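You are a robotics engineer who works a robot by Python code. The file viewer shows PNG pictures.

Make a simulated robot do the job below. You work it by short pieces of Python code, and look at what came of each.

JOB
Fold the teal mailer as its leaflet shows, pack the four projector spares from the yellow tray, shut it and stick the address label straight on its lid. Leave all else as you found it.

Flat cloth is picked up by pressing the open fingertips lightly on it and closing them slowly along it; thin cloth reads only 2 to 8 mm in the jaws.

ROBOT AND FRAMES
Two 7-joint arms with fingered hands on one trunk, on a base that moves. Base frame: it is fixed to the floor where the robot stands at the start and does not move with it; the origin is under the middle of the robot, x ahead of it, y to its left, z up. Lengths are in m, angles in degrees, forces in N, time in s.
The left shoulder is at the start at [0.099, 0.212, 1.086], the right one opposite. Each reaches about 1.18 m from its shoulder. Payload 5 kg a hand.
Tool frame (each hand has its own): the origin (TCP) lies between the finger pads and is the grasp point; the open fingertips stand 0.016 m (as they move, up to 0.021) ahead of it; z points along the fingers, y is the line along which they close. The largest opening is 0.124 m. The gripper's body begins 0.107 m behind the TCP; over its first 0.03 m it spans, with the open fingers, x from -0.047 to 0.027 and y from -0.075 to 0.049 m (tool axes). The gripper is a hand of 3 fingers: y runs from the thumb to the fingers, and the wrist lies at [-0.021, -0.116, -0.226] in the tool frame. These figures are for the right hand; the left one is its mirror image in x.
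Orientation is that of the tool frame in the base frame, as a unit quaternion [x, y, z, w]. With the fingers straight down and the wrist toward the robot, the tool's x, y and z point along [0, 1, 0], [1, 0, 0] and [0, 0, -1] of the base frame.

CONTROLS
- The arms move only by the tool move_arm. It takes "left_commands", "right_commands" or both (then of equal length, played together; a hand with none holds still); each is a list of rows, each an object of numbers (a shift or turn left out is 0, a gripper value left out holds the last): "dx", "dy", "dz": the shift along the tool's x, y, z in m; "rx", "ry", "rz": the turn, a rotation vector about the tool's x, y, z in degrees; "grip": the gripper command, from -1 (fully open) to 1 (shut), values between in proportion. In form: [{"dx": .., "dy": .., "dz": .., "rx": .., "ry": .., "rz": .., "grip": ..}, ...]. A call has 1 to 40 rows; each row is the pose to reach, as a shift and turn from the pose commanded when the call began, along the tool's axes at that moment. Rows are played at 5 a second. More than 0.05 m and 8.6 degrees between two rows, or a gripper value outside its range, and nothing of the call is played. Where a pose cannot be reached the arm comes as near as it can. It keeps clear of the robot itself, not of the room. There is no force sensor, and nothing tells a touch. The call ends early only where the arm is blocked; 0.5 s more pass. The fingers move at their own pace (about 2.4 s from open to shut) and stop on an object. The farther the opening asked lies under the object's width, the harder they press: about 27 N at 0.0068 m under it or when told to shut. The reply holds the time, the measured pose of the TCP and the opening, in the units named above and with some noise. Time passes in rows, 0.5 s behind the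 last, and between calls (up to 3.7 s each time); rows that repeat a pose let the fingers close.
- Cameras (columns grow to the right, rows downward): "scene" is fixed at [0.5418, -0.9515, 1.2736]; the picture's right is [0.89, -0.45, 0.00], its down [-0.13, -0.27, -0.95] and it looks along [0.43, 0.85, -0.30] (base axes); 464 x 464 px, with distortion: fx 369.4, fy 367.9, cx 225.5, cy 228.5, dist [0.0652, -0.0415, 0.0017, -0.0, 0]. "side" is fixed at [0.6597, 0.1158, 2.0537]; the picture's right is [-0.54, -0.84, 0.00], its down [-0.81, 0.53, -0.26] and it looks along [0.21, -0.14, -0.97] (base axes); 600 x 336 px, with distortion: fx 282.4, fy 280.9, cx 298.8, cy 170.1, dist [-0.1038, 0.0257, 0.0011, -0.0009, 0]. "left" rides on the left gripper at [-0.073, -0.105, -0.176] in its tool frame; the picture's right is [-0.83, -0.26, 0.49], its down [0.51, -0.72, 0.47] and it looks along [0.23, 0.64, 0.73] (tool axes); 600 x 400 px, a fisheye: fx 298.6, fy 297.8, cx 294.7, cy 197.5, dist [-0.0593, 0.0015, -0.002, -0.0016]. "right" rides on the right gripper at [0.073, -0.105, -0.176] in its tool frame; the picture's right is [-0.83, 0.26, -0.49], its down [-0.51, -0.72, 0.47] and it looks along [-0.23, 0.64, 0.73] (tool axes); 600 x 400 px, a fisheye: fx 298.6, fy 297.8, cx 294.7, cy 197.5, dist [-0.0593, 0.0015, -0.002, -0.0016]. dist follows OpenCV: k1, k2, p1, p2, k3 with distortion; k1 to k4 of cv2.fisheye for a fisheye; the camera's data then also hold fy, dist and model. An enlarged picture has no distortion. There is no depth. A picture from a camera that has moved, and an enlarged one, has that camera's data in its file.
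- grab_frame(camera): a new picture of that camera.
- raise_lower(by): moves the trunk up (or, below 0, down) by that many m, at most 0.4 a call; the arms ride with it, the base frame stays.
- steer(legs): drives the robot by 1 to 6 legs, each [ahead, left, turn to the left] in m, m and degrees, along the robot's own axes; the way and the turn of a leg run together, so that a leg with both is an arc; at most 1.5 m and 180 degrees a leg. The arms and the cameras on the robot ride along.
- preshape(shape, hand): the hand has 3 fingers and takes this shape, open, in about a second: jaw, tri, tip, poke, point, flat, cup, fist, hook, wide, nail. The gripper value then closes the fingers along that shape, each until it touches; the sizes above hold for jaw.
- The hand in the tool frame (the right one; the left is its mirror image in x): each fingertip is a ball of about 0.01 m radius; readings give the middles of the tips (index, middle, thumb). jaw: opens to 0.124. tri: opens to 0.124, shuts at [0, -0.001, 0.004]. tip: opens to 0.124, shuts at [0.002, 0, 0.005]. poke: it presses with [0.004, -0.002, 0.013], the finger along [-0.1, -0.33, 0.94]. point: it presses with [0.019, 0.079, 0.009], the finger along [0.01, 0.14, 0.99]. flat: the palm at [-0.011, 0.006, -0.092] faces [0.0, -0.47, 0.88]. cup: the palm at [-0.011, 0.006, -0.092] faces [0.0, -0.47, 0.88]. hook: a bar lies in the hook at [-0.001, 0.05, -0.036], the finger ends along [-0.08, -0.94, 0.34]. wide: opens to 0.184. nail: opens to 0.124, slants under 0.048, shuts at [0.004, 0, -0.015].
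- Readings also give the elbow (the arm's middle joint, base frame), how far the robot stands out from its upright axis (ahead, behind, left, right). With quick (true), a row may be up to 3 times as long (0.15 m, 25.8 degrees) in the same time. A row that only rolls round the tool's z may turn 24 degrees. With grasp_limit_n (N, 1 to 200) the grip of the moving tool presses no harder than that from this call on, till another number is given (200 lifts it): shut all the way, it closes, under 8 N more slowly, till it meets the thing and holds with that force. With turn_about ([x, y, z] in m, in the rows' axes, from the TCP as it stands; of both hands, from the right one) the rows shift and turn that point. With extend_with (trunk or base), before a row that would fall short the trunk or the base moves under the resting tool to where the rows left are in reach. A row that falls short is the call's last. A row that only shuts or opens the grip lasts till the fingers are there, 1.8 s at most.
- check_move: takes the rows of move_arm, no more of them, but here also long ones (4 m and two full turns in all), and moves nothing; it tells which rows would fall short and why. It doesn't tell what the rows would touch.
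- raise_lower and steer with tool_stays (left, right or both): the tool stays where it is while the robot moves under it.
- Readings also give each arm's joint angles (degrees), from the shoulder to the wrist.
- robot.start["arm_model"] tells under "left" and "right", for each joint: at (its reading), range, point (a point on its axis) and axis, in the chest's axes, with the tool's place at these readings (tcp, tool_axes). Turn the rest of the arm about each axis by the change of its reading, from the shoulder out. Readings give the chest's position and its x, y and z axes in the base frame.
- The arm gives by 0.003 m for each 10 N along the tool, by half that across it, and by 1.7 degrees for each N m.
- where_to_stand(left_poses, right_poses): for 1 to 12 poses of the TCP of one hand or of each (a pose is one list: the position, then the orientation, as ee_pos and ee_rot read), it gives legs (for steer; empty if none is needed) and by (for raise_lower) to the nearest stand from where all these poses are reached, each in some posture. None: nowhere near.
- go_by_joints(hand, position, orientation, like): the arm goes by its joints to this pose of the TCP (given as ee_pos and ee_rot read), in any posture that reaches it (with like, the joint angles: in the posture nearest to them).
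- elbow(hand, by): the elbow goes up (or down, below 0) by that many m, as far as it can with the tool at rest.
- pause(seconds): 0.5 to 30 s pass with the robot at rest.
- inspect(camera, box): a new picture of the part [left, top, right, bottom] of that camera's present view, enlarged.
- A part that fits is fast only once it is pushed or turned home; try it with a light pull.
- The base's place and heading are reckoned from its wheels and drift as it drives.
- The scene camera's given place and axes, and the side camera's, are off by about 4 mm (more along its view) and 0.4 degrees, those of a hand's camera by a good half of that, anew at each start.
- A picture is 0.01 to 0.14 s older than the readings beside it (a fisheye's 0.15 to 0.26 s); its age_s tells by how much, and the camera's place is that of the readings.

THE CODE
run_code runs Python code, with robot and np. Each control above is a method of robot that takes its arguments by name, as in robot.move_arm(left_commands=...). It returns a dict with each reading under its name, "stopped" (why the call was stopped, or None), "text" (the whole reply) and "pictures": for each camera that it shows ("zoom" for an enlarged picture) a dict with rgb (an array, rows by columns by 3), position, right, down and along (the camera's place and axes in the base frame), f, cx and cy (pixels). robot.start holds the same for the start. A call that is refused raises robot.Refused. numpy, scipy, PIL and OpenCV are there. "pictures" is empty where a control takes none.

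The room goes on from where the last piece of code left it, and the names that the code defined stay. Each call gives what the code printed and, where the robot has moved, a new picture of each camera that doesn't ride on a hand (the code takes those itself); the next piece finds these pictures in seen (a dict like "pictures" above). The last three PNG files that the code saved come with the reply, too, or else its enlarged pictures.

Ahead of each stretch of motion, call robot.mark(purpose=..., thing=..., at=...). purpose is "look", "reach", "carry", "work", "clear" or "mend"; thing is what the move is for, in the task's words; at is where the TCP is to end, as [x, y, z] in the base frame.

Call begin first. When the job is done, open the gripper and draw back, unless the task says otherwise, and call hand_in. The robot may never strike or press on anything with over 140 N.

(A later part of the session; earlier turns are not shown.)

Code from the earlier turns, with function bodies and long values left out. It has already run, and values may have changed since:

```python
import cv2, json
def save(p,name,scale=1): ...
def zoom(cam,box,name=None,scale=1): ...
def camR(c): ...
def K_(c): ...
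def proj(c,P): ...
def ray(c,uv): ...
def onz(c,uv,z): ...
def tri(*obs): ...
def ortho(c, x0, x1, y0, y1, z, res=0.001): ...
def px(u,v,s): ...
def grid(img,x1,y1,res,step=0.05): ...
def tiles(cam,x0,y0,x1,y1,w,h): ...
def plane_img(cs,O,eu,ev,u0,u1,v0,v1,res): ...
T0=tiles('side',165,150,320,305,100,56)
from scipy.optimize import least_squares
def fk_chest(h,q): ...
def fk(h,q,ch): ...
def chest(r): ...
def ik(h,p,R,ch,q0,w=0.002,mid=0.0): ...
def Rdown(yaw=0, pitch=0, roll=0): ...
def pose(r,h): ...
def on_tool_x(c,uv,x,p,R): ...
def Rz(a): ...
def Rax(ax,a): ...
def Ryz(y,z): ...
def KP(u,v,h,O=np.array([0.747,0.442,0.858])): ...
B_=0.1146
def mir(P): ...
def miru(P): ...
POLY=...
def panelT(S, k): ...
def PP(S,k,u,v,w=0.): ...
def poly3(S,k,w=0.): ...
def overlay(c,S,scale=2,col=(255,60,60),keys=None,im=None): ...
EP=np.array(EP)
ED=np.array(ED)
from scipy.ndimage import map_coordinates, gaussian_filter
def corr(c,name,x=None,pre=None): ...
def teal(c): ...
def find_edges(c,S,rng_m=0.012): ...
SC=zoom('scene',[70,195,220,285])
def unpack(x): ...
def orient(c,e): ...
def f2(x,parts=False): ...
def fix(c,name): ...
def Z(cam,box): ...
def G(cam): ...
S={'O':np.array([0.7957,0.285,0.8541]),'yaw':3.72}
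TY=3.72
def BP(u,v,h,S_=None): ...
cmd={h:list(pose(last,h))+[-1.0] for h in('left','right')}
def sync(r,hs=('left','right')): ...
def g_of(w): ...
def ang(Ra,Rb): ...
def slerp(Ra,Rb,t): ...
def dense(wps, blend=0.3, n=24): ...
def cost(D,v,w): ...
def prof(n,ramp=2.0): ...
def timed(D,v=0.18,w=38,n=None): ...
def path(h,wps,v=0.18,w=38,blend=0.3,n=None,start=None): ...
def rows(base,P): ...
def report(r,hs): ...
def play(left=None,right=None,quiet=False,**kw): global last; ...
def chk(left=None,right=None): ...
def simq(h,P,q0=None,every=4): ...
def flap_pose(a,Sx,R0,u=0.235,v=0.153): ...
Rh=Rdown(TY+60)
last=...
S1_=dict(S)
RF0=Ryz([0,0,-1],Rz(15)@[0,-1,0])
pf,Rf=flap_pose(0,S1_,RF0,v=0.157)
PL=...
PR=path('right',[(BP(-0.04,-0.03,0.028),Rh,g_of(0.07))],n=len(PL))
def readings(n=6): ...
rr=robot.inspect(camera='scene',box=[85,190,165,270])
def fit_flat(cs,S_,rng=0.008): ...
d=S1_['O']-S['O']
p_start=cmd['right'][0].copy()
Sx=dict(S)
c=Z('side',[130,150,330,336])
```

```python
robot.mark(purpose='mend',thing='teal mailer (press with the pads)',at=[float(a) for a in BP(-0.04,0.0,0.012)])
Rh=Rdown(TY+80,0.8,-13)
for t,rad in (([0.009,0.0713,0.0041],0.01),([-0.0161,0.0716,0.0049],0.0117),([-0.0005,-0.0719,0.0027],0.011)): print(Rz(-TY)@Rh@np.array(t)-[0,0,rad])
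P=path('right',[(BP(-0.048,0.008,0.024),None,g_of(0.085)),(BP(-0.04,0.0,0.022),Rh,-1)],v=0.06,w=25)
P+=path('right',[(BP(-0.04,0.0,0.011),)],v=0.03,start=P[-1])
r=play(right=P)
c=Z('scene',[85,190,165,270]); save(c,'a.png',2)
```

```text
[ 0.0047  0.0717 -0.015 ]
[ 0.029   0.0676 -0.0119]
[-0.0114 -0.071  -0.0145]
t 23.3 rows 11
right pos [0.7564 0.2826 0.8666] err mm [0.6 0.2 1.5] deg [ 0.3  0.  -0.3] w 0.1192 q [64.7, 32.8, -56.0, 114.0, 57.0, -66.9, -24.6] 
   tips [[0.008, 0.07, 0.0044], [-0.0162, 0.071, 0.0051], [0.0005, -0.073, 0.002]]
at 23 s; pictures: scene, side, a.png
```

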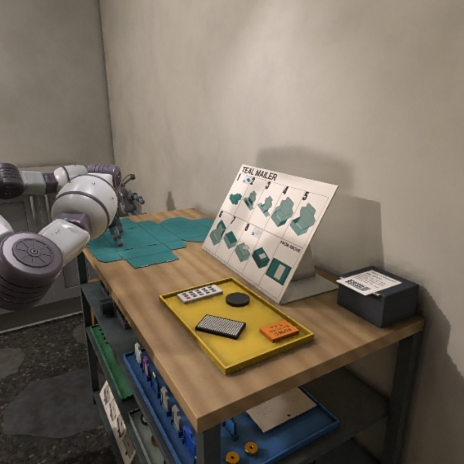

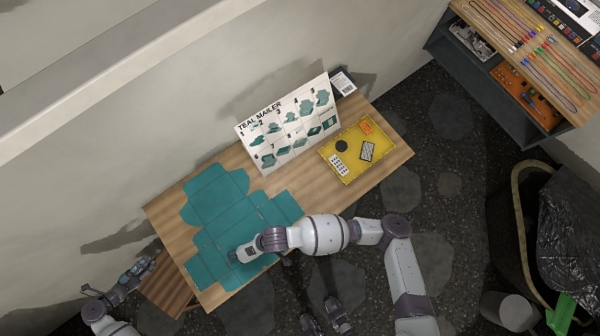

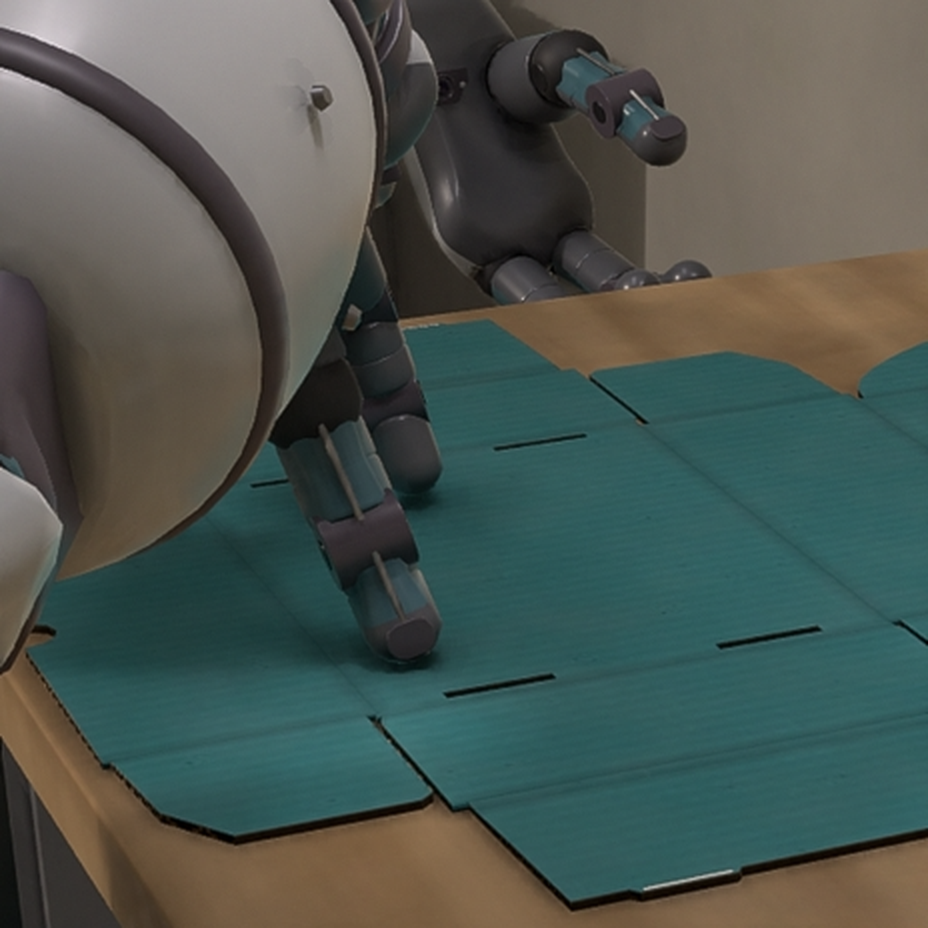

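```python
robot.mark(purpose='carry',thing='teal mailer (slide its edges over the table edge)',at=[float(a) for a in BP(-0.04,0.0,0.01,S1_)])
p_start=cmd['right'][0].copy()-[0,0,0.001]
r=play(right=path('right',[(p_start+d*0.03,),(p_start+d*0.25,)],v=0.08))
Sx=dict(S); Sx['O']=S['O']+d*0.25
c=Z('side',[130,150,330,336]); save(overlay(c,Sx),'a.png')
```

```text
t 24.8 rows 5
right pos [0.7429 0.322  0.8644] err mm [ 0.3 -0.9  0.3] deg [ 0.3  0.  -0.3] w 0.1175 q [64.8, 28.8, -57.8, 113.9, 53.1, -68.3, -21.2] 
   tips [[0.0087, 0.0721, 0.002], [-0.0162, 0.071, 0.0051], [0.0006, -0.0763, 0.0003]]
at 25 s; pictures: scene, side, a.png
```

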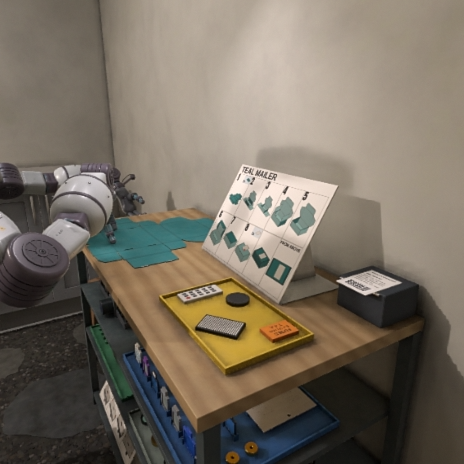

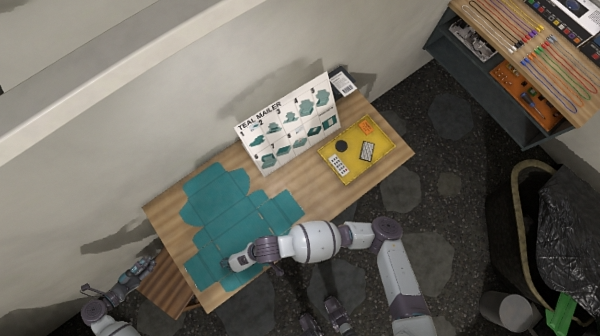

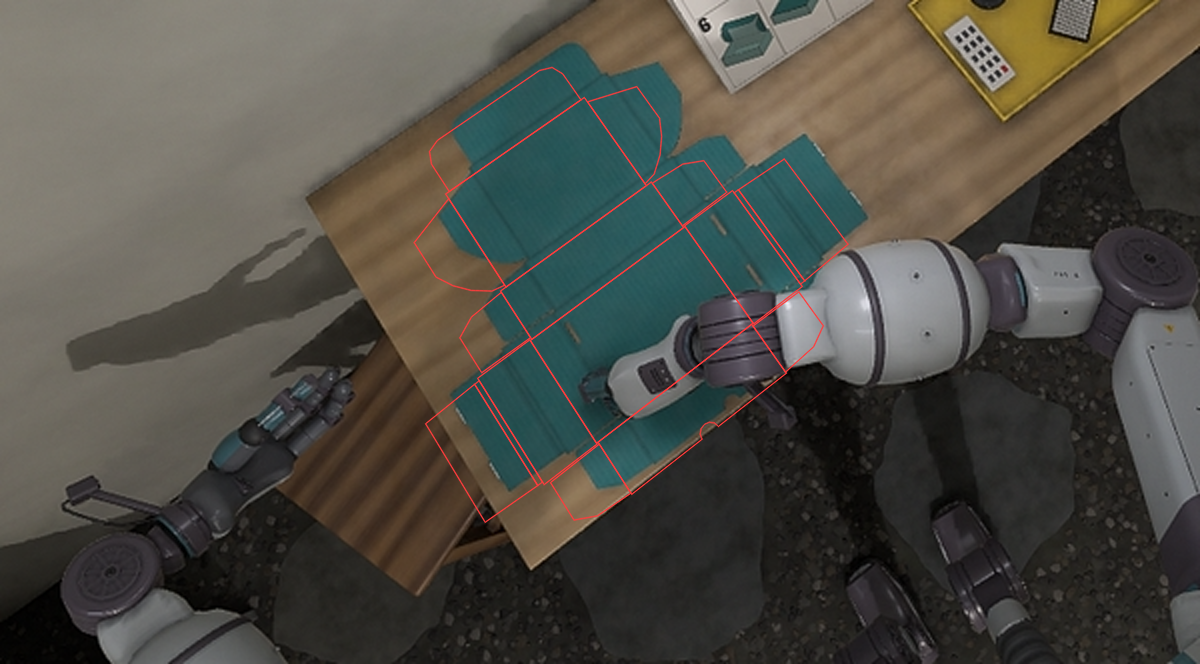

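```python
ca=[Z('side',[170,150,270,206]),Z('side',[220,175,320,231]),Z('side',[165,230,265,300])]
S_a=fit_flat(ca,S); S_b=fit_flat([fix(c,'side') for c in T0],S)
cb=Z('scene',[70,195,220,285]); fit_flat([cb],S); fit_flat([fix(SC,'scene')],S)
LZ3=Z('left',[150,60,450,360]); save(LZ3,'a.png',2)
```

```text
n [54, 30, 50] rms 0.2 {'O': array([0.7954, 0.2854, 0.8541]), 'yaw': np.float64(3.6407115949514854)}
n [49, 25, 38, 20, 26, 26, 15, 2] rms 0.28 {'O': array([0.7957, 0.285 , 0.8541]), 'yaw': np.float64(3.719048780722632)}
n [90] rms 0.14 {'O': array([0.7954, 0.2861, 0.8541]), 'yaw': np.float64(3.7015008269248053)}
n [122] rms 0.16 {'O': array([0.7958, 0.2852, 0.8541]), 'yaw': np.float64(3.7003574407989537)}
at 25 s; pictures: a.png
```

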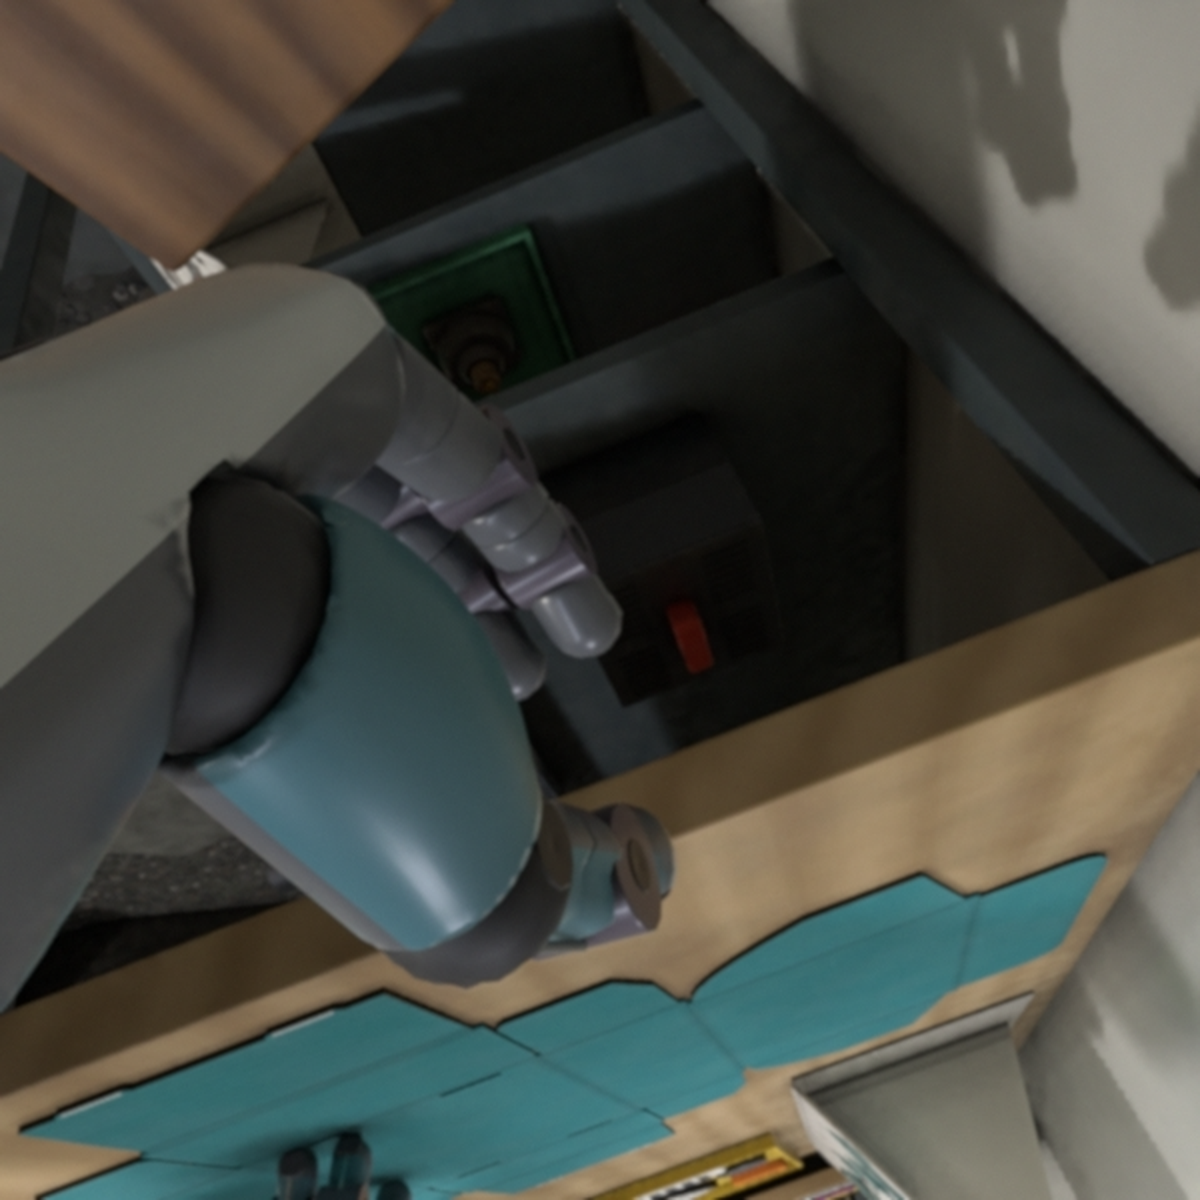

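```python
S=dict(S); S['O']=np.array([0.7954,0.2857,0.8528]); S['yaw']=3.68; ZT=0.8508
TAB=dict(S)   # table frame = first place of the blank
def finger(base,tip,L,sgn,k=0.7):
    base=np.array(base);tip=np.array(tip); d=tip[1:]-base[1:]; D=np.linalg.norm(d)
    best=None
    for b in np.radians(np.arange(0,80,1.)):
        a=np.array([0,b,b*(1+k)]); e=np.c_[-sgn*np.sin(a),np.cos(a)]*np.array(L)[:,None]; err=abs(np.linalg.norm(e.sum(0))-D)
        if best is None or err<best[0]: best=(err,e)
    e=best[1]; t=e.sum(0); th=np.arctan2(d[1],d[0])-np.arctan2(t[1],t[0]); Q=np.array([[np.cos(th),-np.sin(th)],[np.sin(th),np.cos(th)]])
    J=np.r_[[base[1:]],base[1:]+np.cumsum(e@Q.T,0)*D/np.linalg.norm(t)]; xs=np.linspace(base[0],tip[0],4); return np.c_[xs,J]
_hc={}
def hand_spheres(h,g):
    key=(h,round(g,2))
    if key in _hc: return _hc[key]
    w=(1-g)/2*0.124; y=w/2+0.0102; out=[]
    def cap(a,b,r,n,name):
        for t in np.linspace(0,1,n): out.append((np.array(a)+(np.array(b)-np.array(a))*t,r,name))
    for nm,b,t,L,s_ in (('idx',(0.008,0.03,-0.092),(0.0085,y,0.0045),(.052,.032,.021),1),('mid',(-0.025,0.039,-0.096),(-0.016,y,0.005),(.057,.036,.022),1),('th',(0,-0.037,-0.113),(0,-y-0.0008,0.0035),(.0505,.044,.029),-1)):
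        J=finger(b,t,L,s_); cap(J[0],J[1],0.018 if nm=='th' else 0.012,5,nm+'1'); cap(J[1],J[2],0.0125,4,nm+'2'); out.append(((J[2]+J[3])/2,0.0105,nm+'3')); out.append((J[3],0.0108 if nm=='th' else 0.01,nm+'T'))
    for xx in (-0.016,0.004): cap((xx,-0.055,-0.138),(xx,0.03,-0.108),0.021,7,'palm')
    cap((-0.021,-0.066,-0.16),(-0.021,-0.09,-0.192),0.033,3,'flange'); cap((-0.036,-0.116,-0.226),(-0.006,-0.116,-0.226),0.054,2,'drum')
    cap((0.0,-0.085,-0.18),(0.07,-0.113,-0.188),0.009,6,'stalk'); out.append((np.array([0.077,-0.113,-0.187]),0.019,'cam'))
    C=np.array([o[0] for o in out]); 
    if h=='left': C[:,0]*=-1
    _hc[key]=(C,np.array([o[1] for o in out]),[o[2] for o in out]); return _hc[key]
def spheres(h,st_):
    C,rad,nm=hand_spheres(h,st_[2]); return C@st_[1].T+st_[0],rad,nm
def poly_dist(Pl,poly):
    # Pl: points in the panel's flat frame (mid-plane w=-0.001)
    poly=np.array(poly); a=poly; b=np.roll(poly,-1,0); q=Pl[:,None,:2]; ab=b-a
    t=np.clip(((q-a)*ab).sum(-1)/(ab*ab).sum(-1),0,1); de=np.linalg.norm(q-(a+t[...,None]*ab),axis=-1).min(1)
    x_,y_=Pl[:,0:1],Pl[:,1:2]
    with np.errstate(all='ignore'): ins=(((a[:,1]>y_)!=(b[:,1]>y_))&(x_<a[:,0]+(y_-a[:,1])*ab[:,0]/ab[:,1])).sum(1)%2==1
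    return np.hypot(np.where(ins,0,de),Pl[:,2]+0.001)-0.001
def box_dist(P,lo,hi):
    d=np.maximum(lo-P,P-hi); return np.linalg.norm(np.maximum(d,0),axis=1)+np.minimum(d.max(1),0)
SCs=Z('scene',[195,155,345,305]); SDs=Z('side',[225,60,350,185])
save(SCs,'a.png',2); save(SDs,'b.png',2)
```

```text
at 25 s; pictures: a.png, b.png
```

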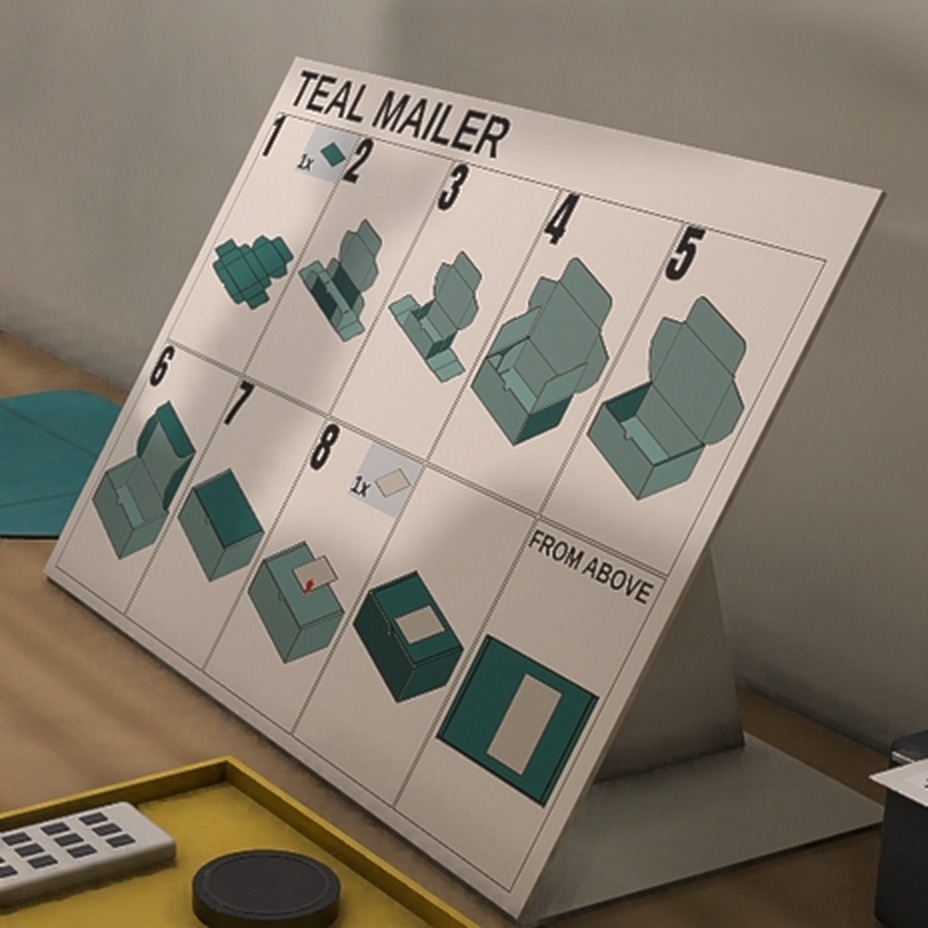

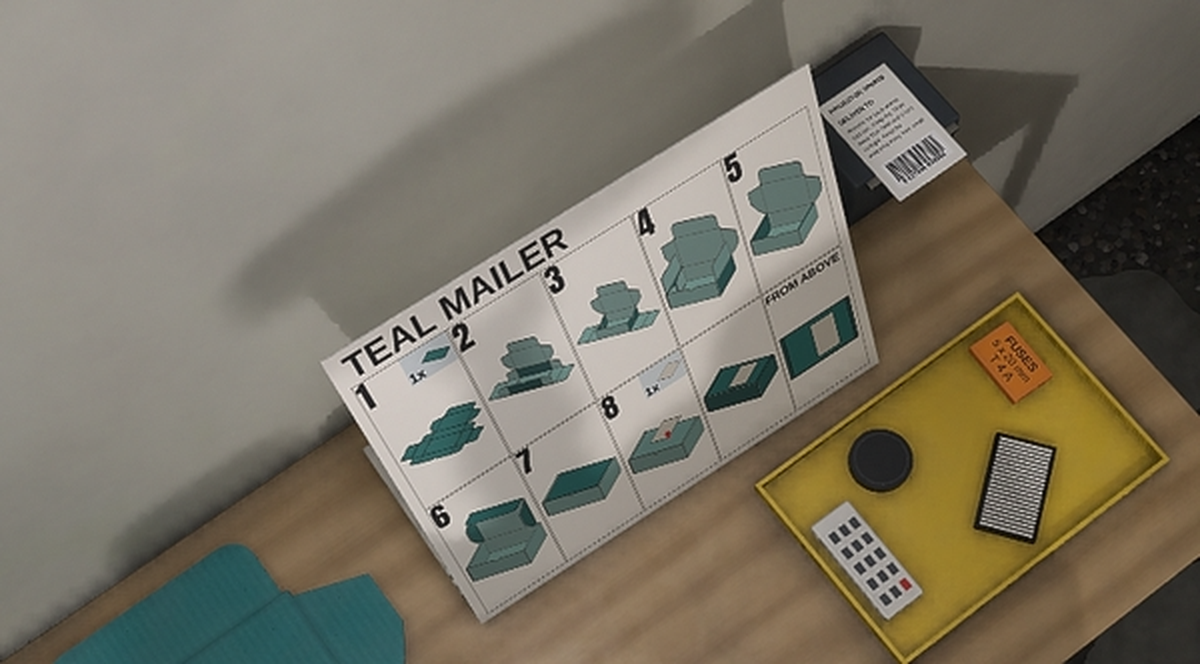

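```python
def toB(P,S_=None):
    S_=S_ or S; return (np.asarray(P)-S_['O'])@Rz(S_['yaw'])
LF=[]
for a,b in (((46,580),(485,623)),((296,57),(321,362)),((881,191),(808,64)),((517,918),(879,362))):
    P_,e=tri((SCs,px(*a,2)),(SDs,px(*b,2))); LF.append(P_); print(P_,e,toB(P_,TAB))
LF=np.array(LF)
for uv in ((755,486),(1017,292),(1168,460),(905,664)): print('tray',toB(onz(SDs,px(*uv,2),ZT+0.014),TAB))
def env_dist(C):
    Q=toB(C,TAB)
    d={'table':box_dist(Q,np.array([-0.154,-0.845,-0.035]),np.array([0.385,0.291,-0.002])),'wall':0.385-Q[:,0]}
    e1=LF[3]-LF[0]; e2=LF[1]-LF[0]; l1,l2=np.linalg.norm(e1),np.linalg.norm(e2); e1/=l1; e2-=e1*(e1@e2); e2/=np.linalg.norm(e2); Rl=np.c_[e1,e2,np.cross(e1,e2)]
    d['leaflet']=box_dist((C-LF[0])@Rl,np.array([0,0,-0.1]),np.array([l1,l2,0.0]))
    d['tray']=box_dist(Q,np.array([-0.065,-0.778,-0.01]),np.array([0.135,-0.478,0.016]))
    return d
def clear(h,P,Ss=None,other=None,thr=0.012,skip=(),show=True):
    out={}
    for i,st_ in enumerate(P):
        C,rad,nm=spheres(h,st_); d=env_dist(C)
        Si=None if Ss is None else (Ss if isinstance(Ss,dict) else Ss[min(i,len(Ss)-1)])
        if Si is not None:
            for k in POLY:
                R,t=panelT(Si,k); d[k]=poly_dist((C-t)@R,POLY[k])
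        if other is not None:
            C2,r2,n2=spheres('left' if h=='right' else 'right',other[min(i,len(other)-1)]); d['other']=(np.linalg.norm(C[:,None]-C2[None],axis=-1)-r2).min(1)
        for k,v in d.items():
            if k in skip: continue
            v=v-rad
            for j in np.where(v<thr)[0]:
                key=(k,nm[j])
                if key not in out or v[j]<out[key][0]: out[key]=(v[j],i)
    if show: print(h,len(P),'rows:',', '.join('%s/%s %.0f@%d'%(k[0],k[1],v[0]*1000,v[1]) for k,v in sorted(out.items())))
    return out
# edge push: thumb in the corner (back ear / side panel), index at the lid flap
th=np.array([0.0748+0.0075,-0.1816-0.0075]); ix=np.array([0.2245,-0.1675-0.0065])
Rp=Rdown(TY+5,0.8,-11)
tT=Rz(-TY)@Rp@np.array([-0.0005,-0.0719,0.0027]); tI=Rz(-TY)@Rp@np.array([0.009,0.0713,0.0041]); tM=Rz(-TY)@Rp@np.array([-0.0161,0.0716,0.0049])
print(tI-tT,ix-th,tT,tI,tM)
```

```text
[0.9758 0.0745 0.8536] [0. 0.] [ 0.1665 -0.2224  0.0008]
[1.1256 0.0811 1.1157] [0.0011 0.0011] [ 0.3164 -0.2253  0.2629]
[ 1.135  -0.3359  1.1158] [0.0009 0.0009] [ 0.299  -0.6421  0.263 ]
[ 0.9852 -0.3405  0.8583] [0.0004 0.0004] [ 0.1492 -0.6371  0.0055]
tray [ 0.1229 -0.4767  0.012 ]
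tray [ 0.1262 -0.7758  0.012 ]
tray [-0.073  -0.7766  0.012 ]
tray [-0.075  -0.4803  0.012 ]
[ 0.1419  0.0215 -0.0012] [0.1422 0.0151] [-0.0715 -0.0073 -0.0036] [ 0.0704  0.0142 -0.0047] [ 0.0728 -0.0104 -0.0007]
at 25 s; pictures: none, as the robot has not moved
```

```python
Rp=Rdown(TY+2.5,0.8,-11)
tI=Rz(-TY)@Rp@np.array([0.009,0.0713,0.0041]); tT=Rz(-TY)@Rp@np.array([-0.0005,-0.0719,0.0027])
c0=((th-tT[:2])+(ix-tI[:2]))/2+[-0.001,0.001]; hz=0.8643-S['O'][2]
dd=np.array([-0.042,0.165])
P=path('right',[(cmd['right'][0]+[0,0,0.035],),(BP(c0[0]+0.004,c0[1]-0.008,0.05),Rp),(BP(c0[0]+0.004,c0[1]-0.008,hz+0.006),)],blend=0.4)
P+=path('right',[(BP(c0[0]+0.004,c0[1]-0.008,hz),)],v=0.03,start=P[-1])
clear('right',P,S,[cmd['left']]); 
P2=path('right',[(BP(c0[0]+dd[0],c0[1]+dd[1],hz),)],v=0.09,start=P[-1])
S1_=dict(S); S1_['O']=BP(dd[0],dd[1],0)
clear('left',[cmd['left']],S1_,thr=0.04); simq('right',P+P2)
```

```text
right 16 rows: eBR/thT 5@15, fR/idx3 9@15, fR/idxT 5@15, iR/thT 3@15, leaflet/mid1 12@12, leaflet/mid2 8@12, leaflet/mid3 9@12, leaflet/midT 9@12, oR/thT 2@15, sR/thT 3@15, table/idx3 7@15, table/idxT -2@15, table/midT 3@15, table/thT -2@15
left 1 rows: 
0 [0.743 0.323 0.881] [ 66.  29. -57. 115.  54. -70. -20.] 0.0 0.0 elbow [ 0.51 -0.17  0.98]
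4 [0.817 0.25  0.9  ] [ 65.  31. -51. 114.  42. -74.  -1.] 0.0 0.0 elbow [ 0.5  -0.19  0.98]
8 [0.899 0.169 0.902] [ 65.  30. -46. 107.  29. -80.  17.] 0.0 0.0 elbow [ 0.51 -0.18  0.98]
12 [0.964 0.104 0.879] [ 66.  27. -44.  96.  19. -84.  31.] 0.0 0.0 elbow [ 0.52 -0.16  0.98]
16 [0.961 0.112 0.864] [ 65.  26. -44.  96.  18. -83.  31.] 0.0 0.0 elbow [ 0.52 -0.16  0.97]
20 [0.94  0.177 0.864] [ 65.  22. -47.  97.  14. -87.  35.] 0.0 0.0 elbow [ 0.53 -0.12  0.96]
24 [0.918 0.241 0.864] [ 65.  17. -50.  97.  10. -90.  38.] 0.0 0.0 elbow [ 0.53 -0.08  0.95]
27 [0.907 0.274 0.864] [ 66.  14. -51.  97.   8. -92.  40.] 0.0 0.0 elbow [ 0.54 -0.06  0.95]
at 25 s; pictures: none, as the robot has not moved
```

```python
robot.mark(purpose='carry',thing='teal mailer (push its edges over the table edge)',at=[float(a) for a in P2[-1][0]])
r=play(right=P+P2)
c=Z('side',[110,150,330,336]); save(overlay(c,S1_),'a.png')
```

```text
t 31.0 rows 28
right pos [0.9074 0.2731 0.8653] err mm [ 0.2 -0.7  1. ] deg [-0.3  0.3  0.3] w 0.1178 q [65.6, 13.7, -51.0, 96.7, 8.5, -92.2, 39.2] 
   tips [[0.0085, 0.07, 0.0047], [-0.0162, 0.071, 0.0051], [0.0006, -0.0734, 0.0018]]
at 31 s; pictures: scene, side, a.png
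```

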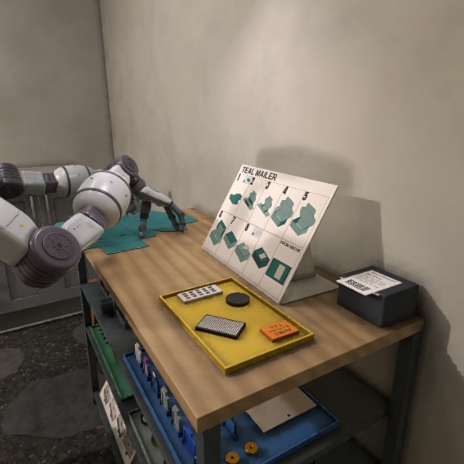

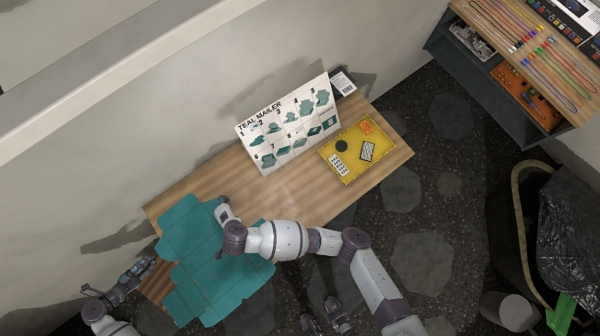

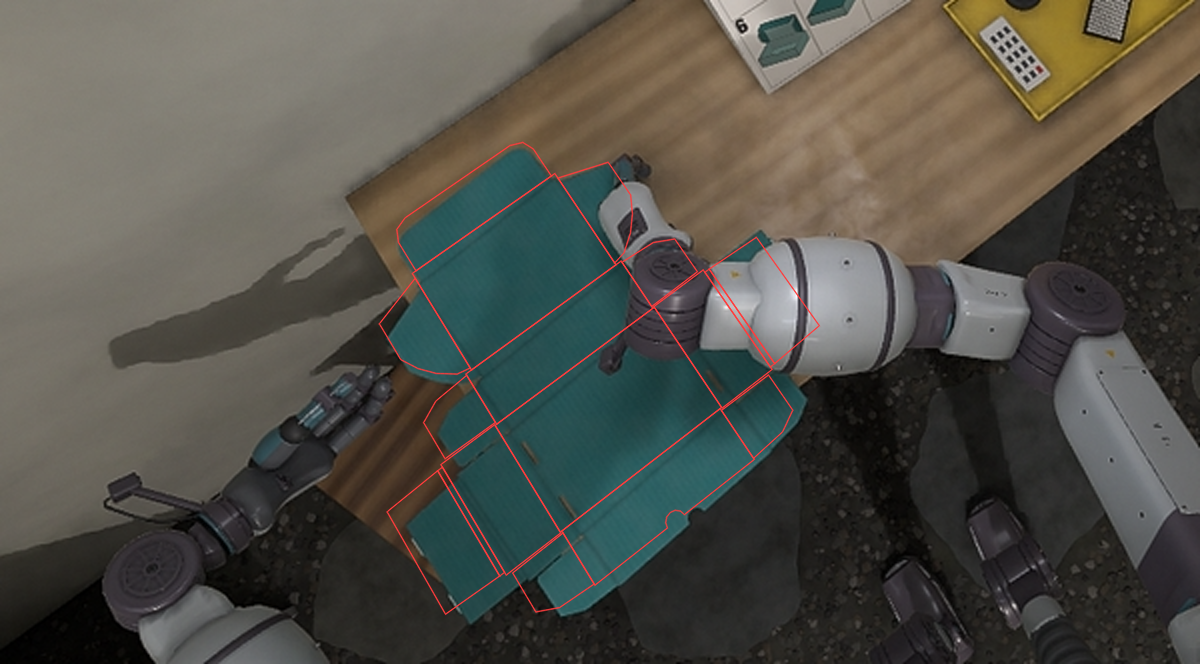

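```python
def find_edges(c,S,rng_m=0.012):
    R,t=panelT(S,'base'); P=EP@R.T+t; D=ED@R.T; T=teal(c); H,W=T.shape; out=[]
    for i in range(len(P)):
        if ((P[i]-c['position'])@camR(c)[2])<0.05: continue
        a=proj(c,P[i]); d=proj(c,P[i]+D[i]*0.002)-a; d/=np.linalg.norm(d); n=np.array([-d[1],d[0]])
        L=max(4,np.linalg.norm(proj(c,P[i]+np.cross(D[i],[0,0,1])*rng_m)-a)); s=np.arange(-L,L,0.25); q=a+s[:,None]*n
        if q.min()<2 or q[:,0].max()>W-3 or q[:,1].max()>H-3: continue
        v=map_coordinates(T,[q[:,1],q[:,0]],order=1)
        lo,hi=sorted([v[:3].mean(),v[-3:].mean()])
        if hi<25 or lo>4: continue
        th=(hi+lo)/2; k=np.where(np.diff(np.sign(v-th))!=0)[0]
        if len(k)!=1: continue
        k=k[0]; ss=s[k]+0.25*(th-v[k])/(v[k+1]-v[k]); out.append((i,a+ss*n,n))
    return out
ca=[Z('side',[150,185,250,265]),Z('side',[150,255,250,336]),Z('side',[200,250,300,336])]
Sg=dict(S1_); Sg['O']=S1_['O']+[-0.012,-0.015,0]; Sg['yaw']=6.5
S=fit_flat(ca,Sg,0.012); print(toB(S['O'],TAB))
c=Z('side',[130,185,300,336]); save(overlay(c,S),'a.png')
c=Z('left',[100,60,550,400]); save(overlay(c,S),'b.png')
print('flap',toB(PP(S,'fL',0.235,0.1675),TAB),'front',toB(PP(S,'front',-0.1458,0.06),TAB),'side crease',toB(PP(S,'base',0,B_),TAB))
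```

```text
n [58, 70, 59] rms 0.31 {'O': array([0.7321, 0.4333, 0.8528]), 'yaw': np.float64(6.964695399657473)}
[-0.0537  0.1514  0.    ]
flap [0.1714 0.3321 0.    ] front [-0.2027  0.2029  0.    ] side crease [-0.0602  0.2658  0.    ]
at 34 s; pictures: a.png, b.png
```

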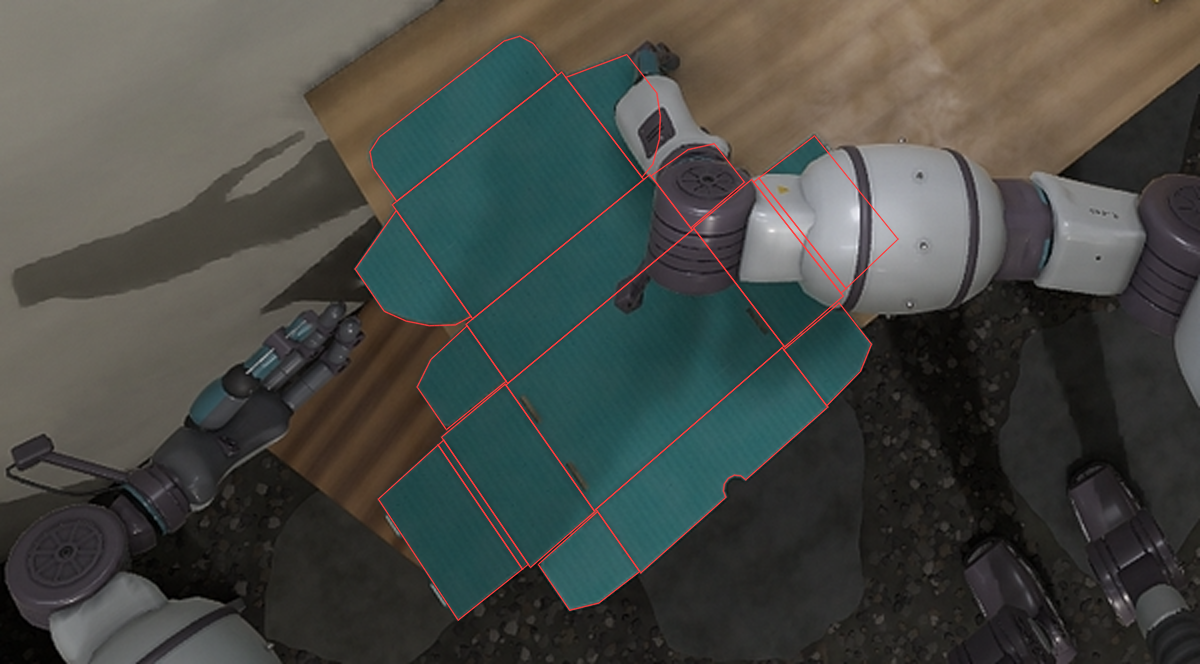

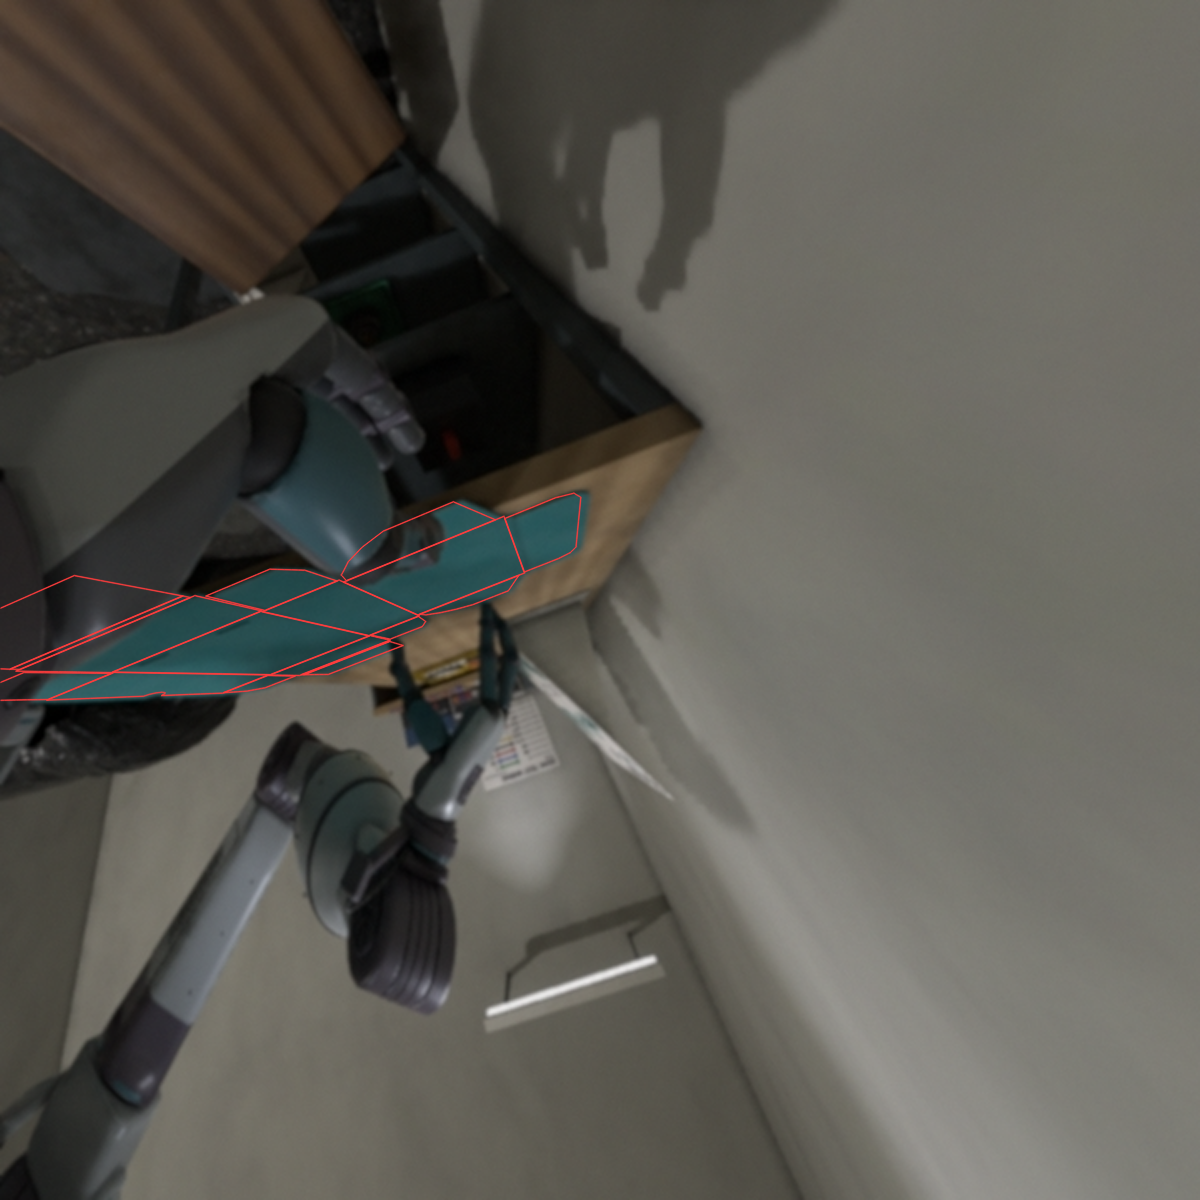

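```python
YB=S['yaw']
Rh=Rdown(YB+80,1.3,-13); gh=g_of(0.075)
hold=BP(-0.04,-0.01,0.8668-S['O'][2])
PR=path('right',[(cmd['right'][0]+Rz(YB)@[0.002,-0.006,0.03],),(hold+[0,0,0.05],Rh,gh),(hold+[0,0,0.012],)],blend=0.4)
PR+=path('right',[(hold,)],v=0.03,start=PR[-1])
pf,Rf=flap_pose(0,S,RF0,v=0.152)
PL=path('left',[(pf-Rf[:,2]*0.045,Rf,g_of(0.03)),(pf,Rf)],n=len(PR))
clear('right',PR,S); clear('left',PL,S)
fold=[flap_pose(a,S,RF0,v=0.152)+(1.,) for a in np.linspace(0,108,28)]
Ss=[dict(S,back=a) for a in np.linspace(0,108,28)]
clear('right',[PR[-1]]*28,Ss,fold,thr=0.025,skip=('base','table')); clear('left',fold,Ss,[PR[-1]],thr=0.02)
```

```text
right 18 rows: base/idx3 8@17, base/idxT -1@17, base/midT 4@17, base/thT -1@17, table/idx3 10@17, table/idxT 1@17, table/midT 6@17, table/thT 1@17
left 18 rows: table/mid3 11@17, table/midT 6@17
right 28 rows: front/th3 21@0, front/thT 16@0, tuck/drum 20@27
left 28 rows: fL/idx2 11@17, fL/idx3 6@3, fL/idxT -1@3, fL/mid2 15@22, fL/mid3 8@3, fL/midT -1@25, fL/th2 14@19, fL/th3 7@27, fL/thT -1@16, table/idxT 14@0, table/mid2 15@0, table/mid3 11@0, table/midT 6@0, table/thT 14@0
at 34 s; pictures: none, as the robot has not moved
```

```python
robot.mark(purpose='reach',thing='teal mailer (base and left lid flap)',at=[float(a) for a in pf])
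r=play(PL,PR)
c=Z('side',[130,215,230,300]); save(overlay(c,S),'a.png')
c=Z('left',[200,150,450,380]); save(overlay(c,S),'b.png')
```

```text
t 38.6 rows 18
left pos [0.9485 0.6131 0.8535] err mm [1.5 0.4 1.7] deg [-0.  -0.3 -0.4] w 0.0302 q [51.4, 41.9, -15.6, 68.8, 95.1, -76.5, 103.1] 
   tips [[-0.009, 0.0254, 0.0051], [0.0159, 0.0235, 0.0041], [-0.0001, -0.0262, 0.0043]]
right pos [0.6954 0.4188 0.8698] err mm [1.8 0.3 3. ] deg [0.2 0.  0.3] w 0.0733 q [66.9, 20.3, -64.1, 114.2, 47.5, -70.2, -15.1] 
   tips [[0.0081, 0.0471, 0.0053], [-0.0159, 0.0465, 0.0051], [-0.0002, -0.0494, 0.0025]]
at 39 s; pictures: scene, side, a.png, b.png
```

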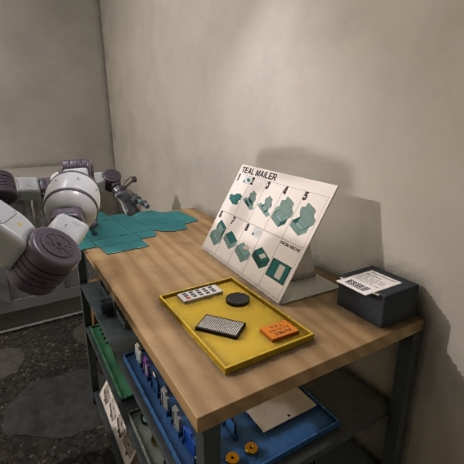

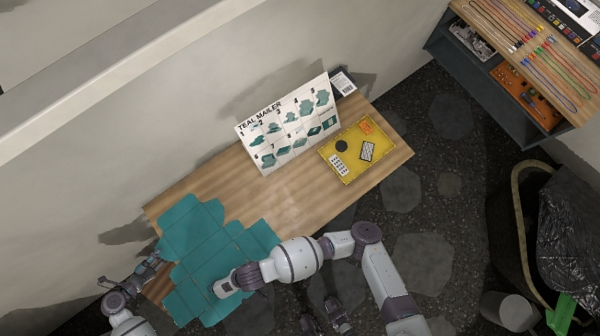

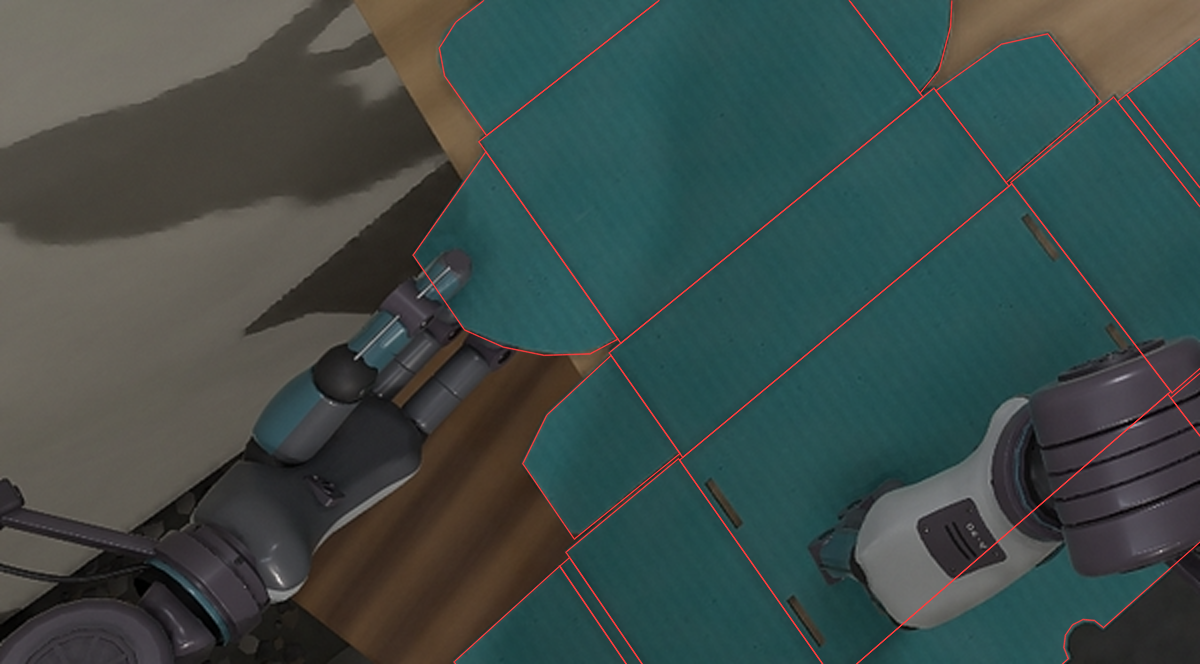

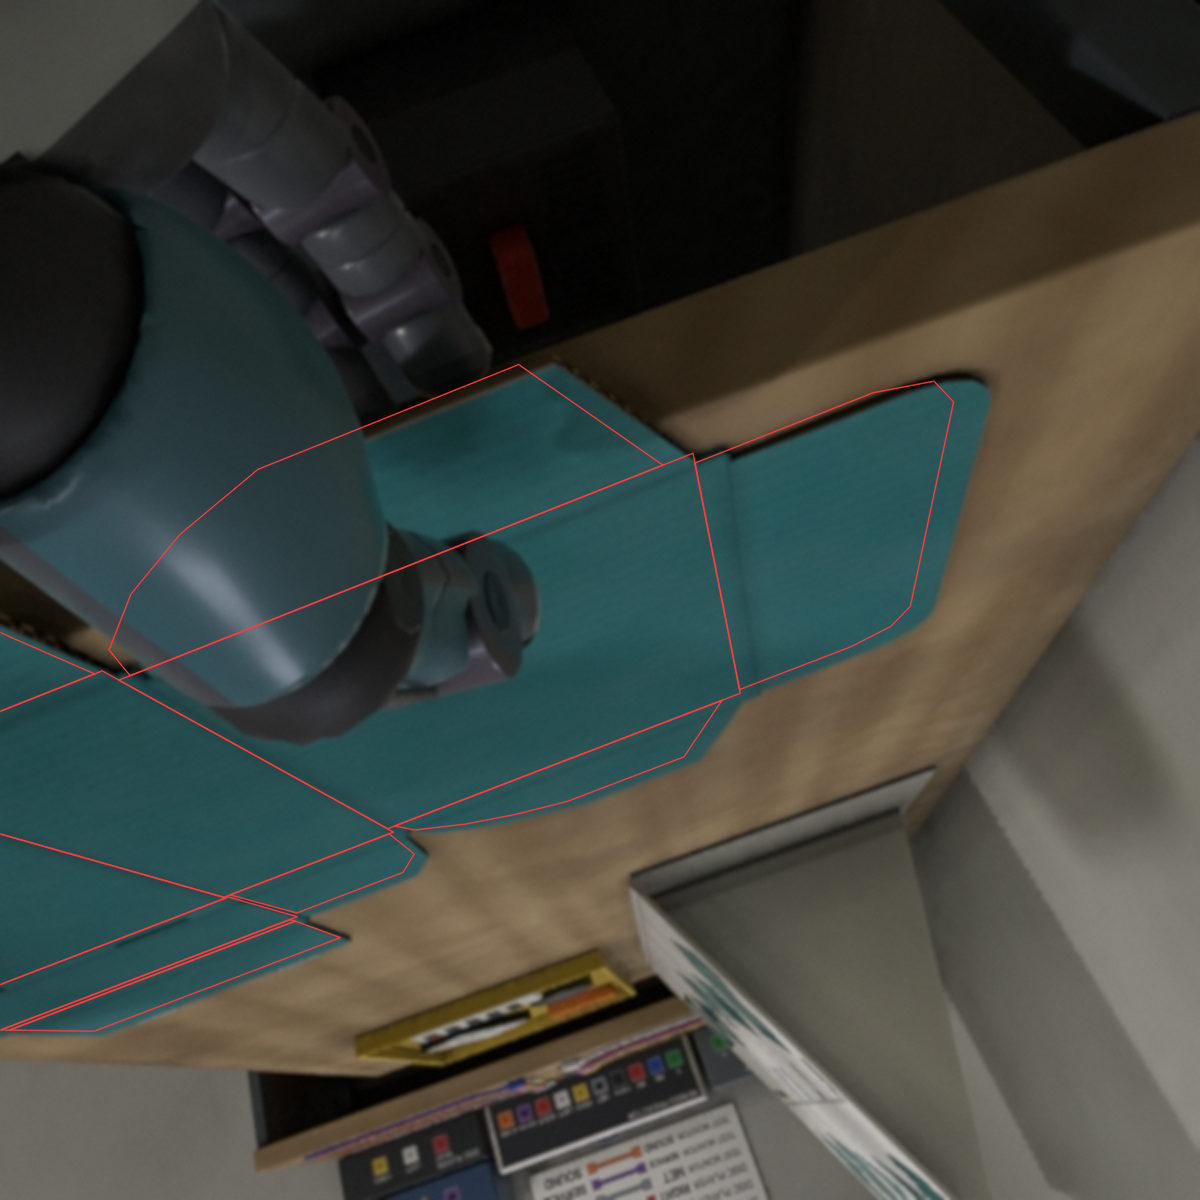

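```python
def draw_tips(c,im,scale,r_,hs=('left','right'),col=(255,255,0)):
    for h in hs:
        p,R=pose(r_,h)
        for t,rad in zip(r_[h+'_fingertips'],(0.01,0.01,0.011)):
            Pt=p+R@np.array(t); z=(Pt-c['position'])@camR(c)[2]
            if z<0.03: continue
            d=(Pt-c['position']); d/=np.linalg.norm(d); a=np.cross(d,[0.3,0.5,0.8]); a/=np.linalg.norm(a); b=np.cross(d,a)
            Q=np.array([Pt+rad*(a*np.cos(t_)+b*np.sin(t_)) for t_ in np.linspace(0,2*np.pi,24)])
            uv=(proj(c,Q)+.5)*scale-.5
            if np.abs(uv).max()<1e4: cv2.polylines(im,[np.round(uv*16).astype(np.int32)],True,col,1,cv2.LINE_AA,4)
    return im
def show(c,name,S_=None,scale=2,tips=True,keys=None):
    im=cv2.resize(c['rgb'],None,fx=scale,fy=scale,interpolation=cv2.INTER_CUBIC)
    if S_ is not None: overlay(c,S_,scale,im=im,keys=keys)
    if tips: draw_tips(c,im,scale,last)
    save(im,name)
c1=Z('left',[250,150,390,290]); show(c1,'a.png',S); print(c1['position'],c1['age_s'])
c2=Z('scene',[95,160,175,240]); show(c2,'b.png',S,2.5)
c3=Z('right',[130,100,400,390]); show(c3,'c.png',S)
```

```text
[0.9524 0.8014 0.961 ] 0.162
at 39 s; pictures: a.png, b.png, c.png
```

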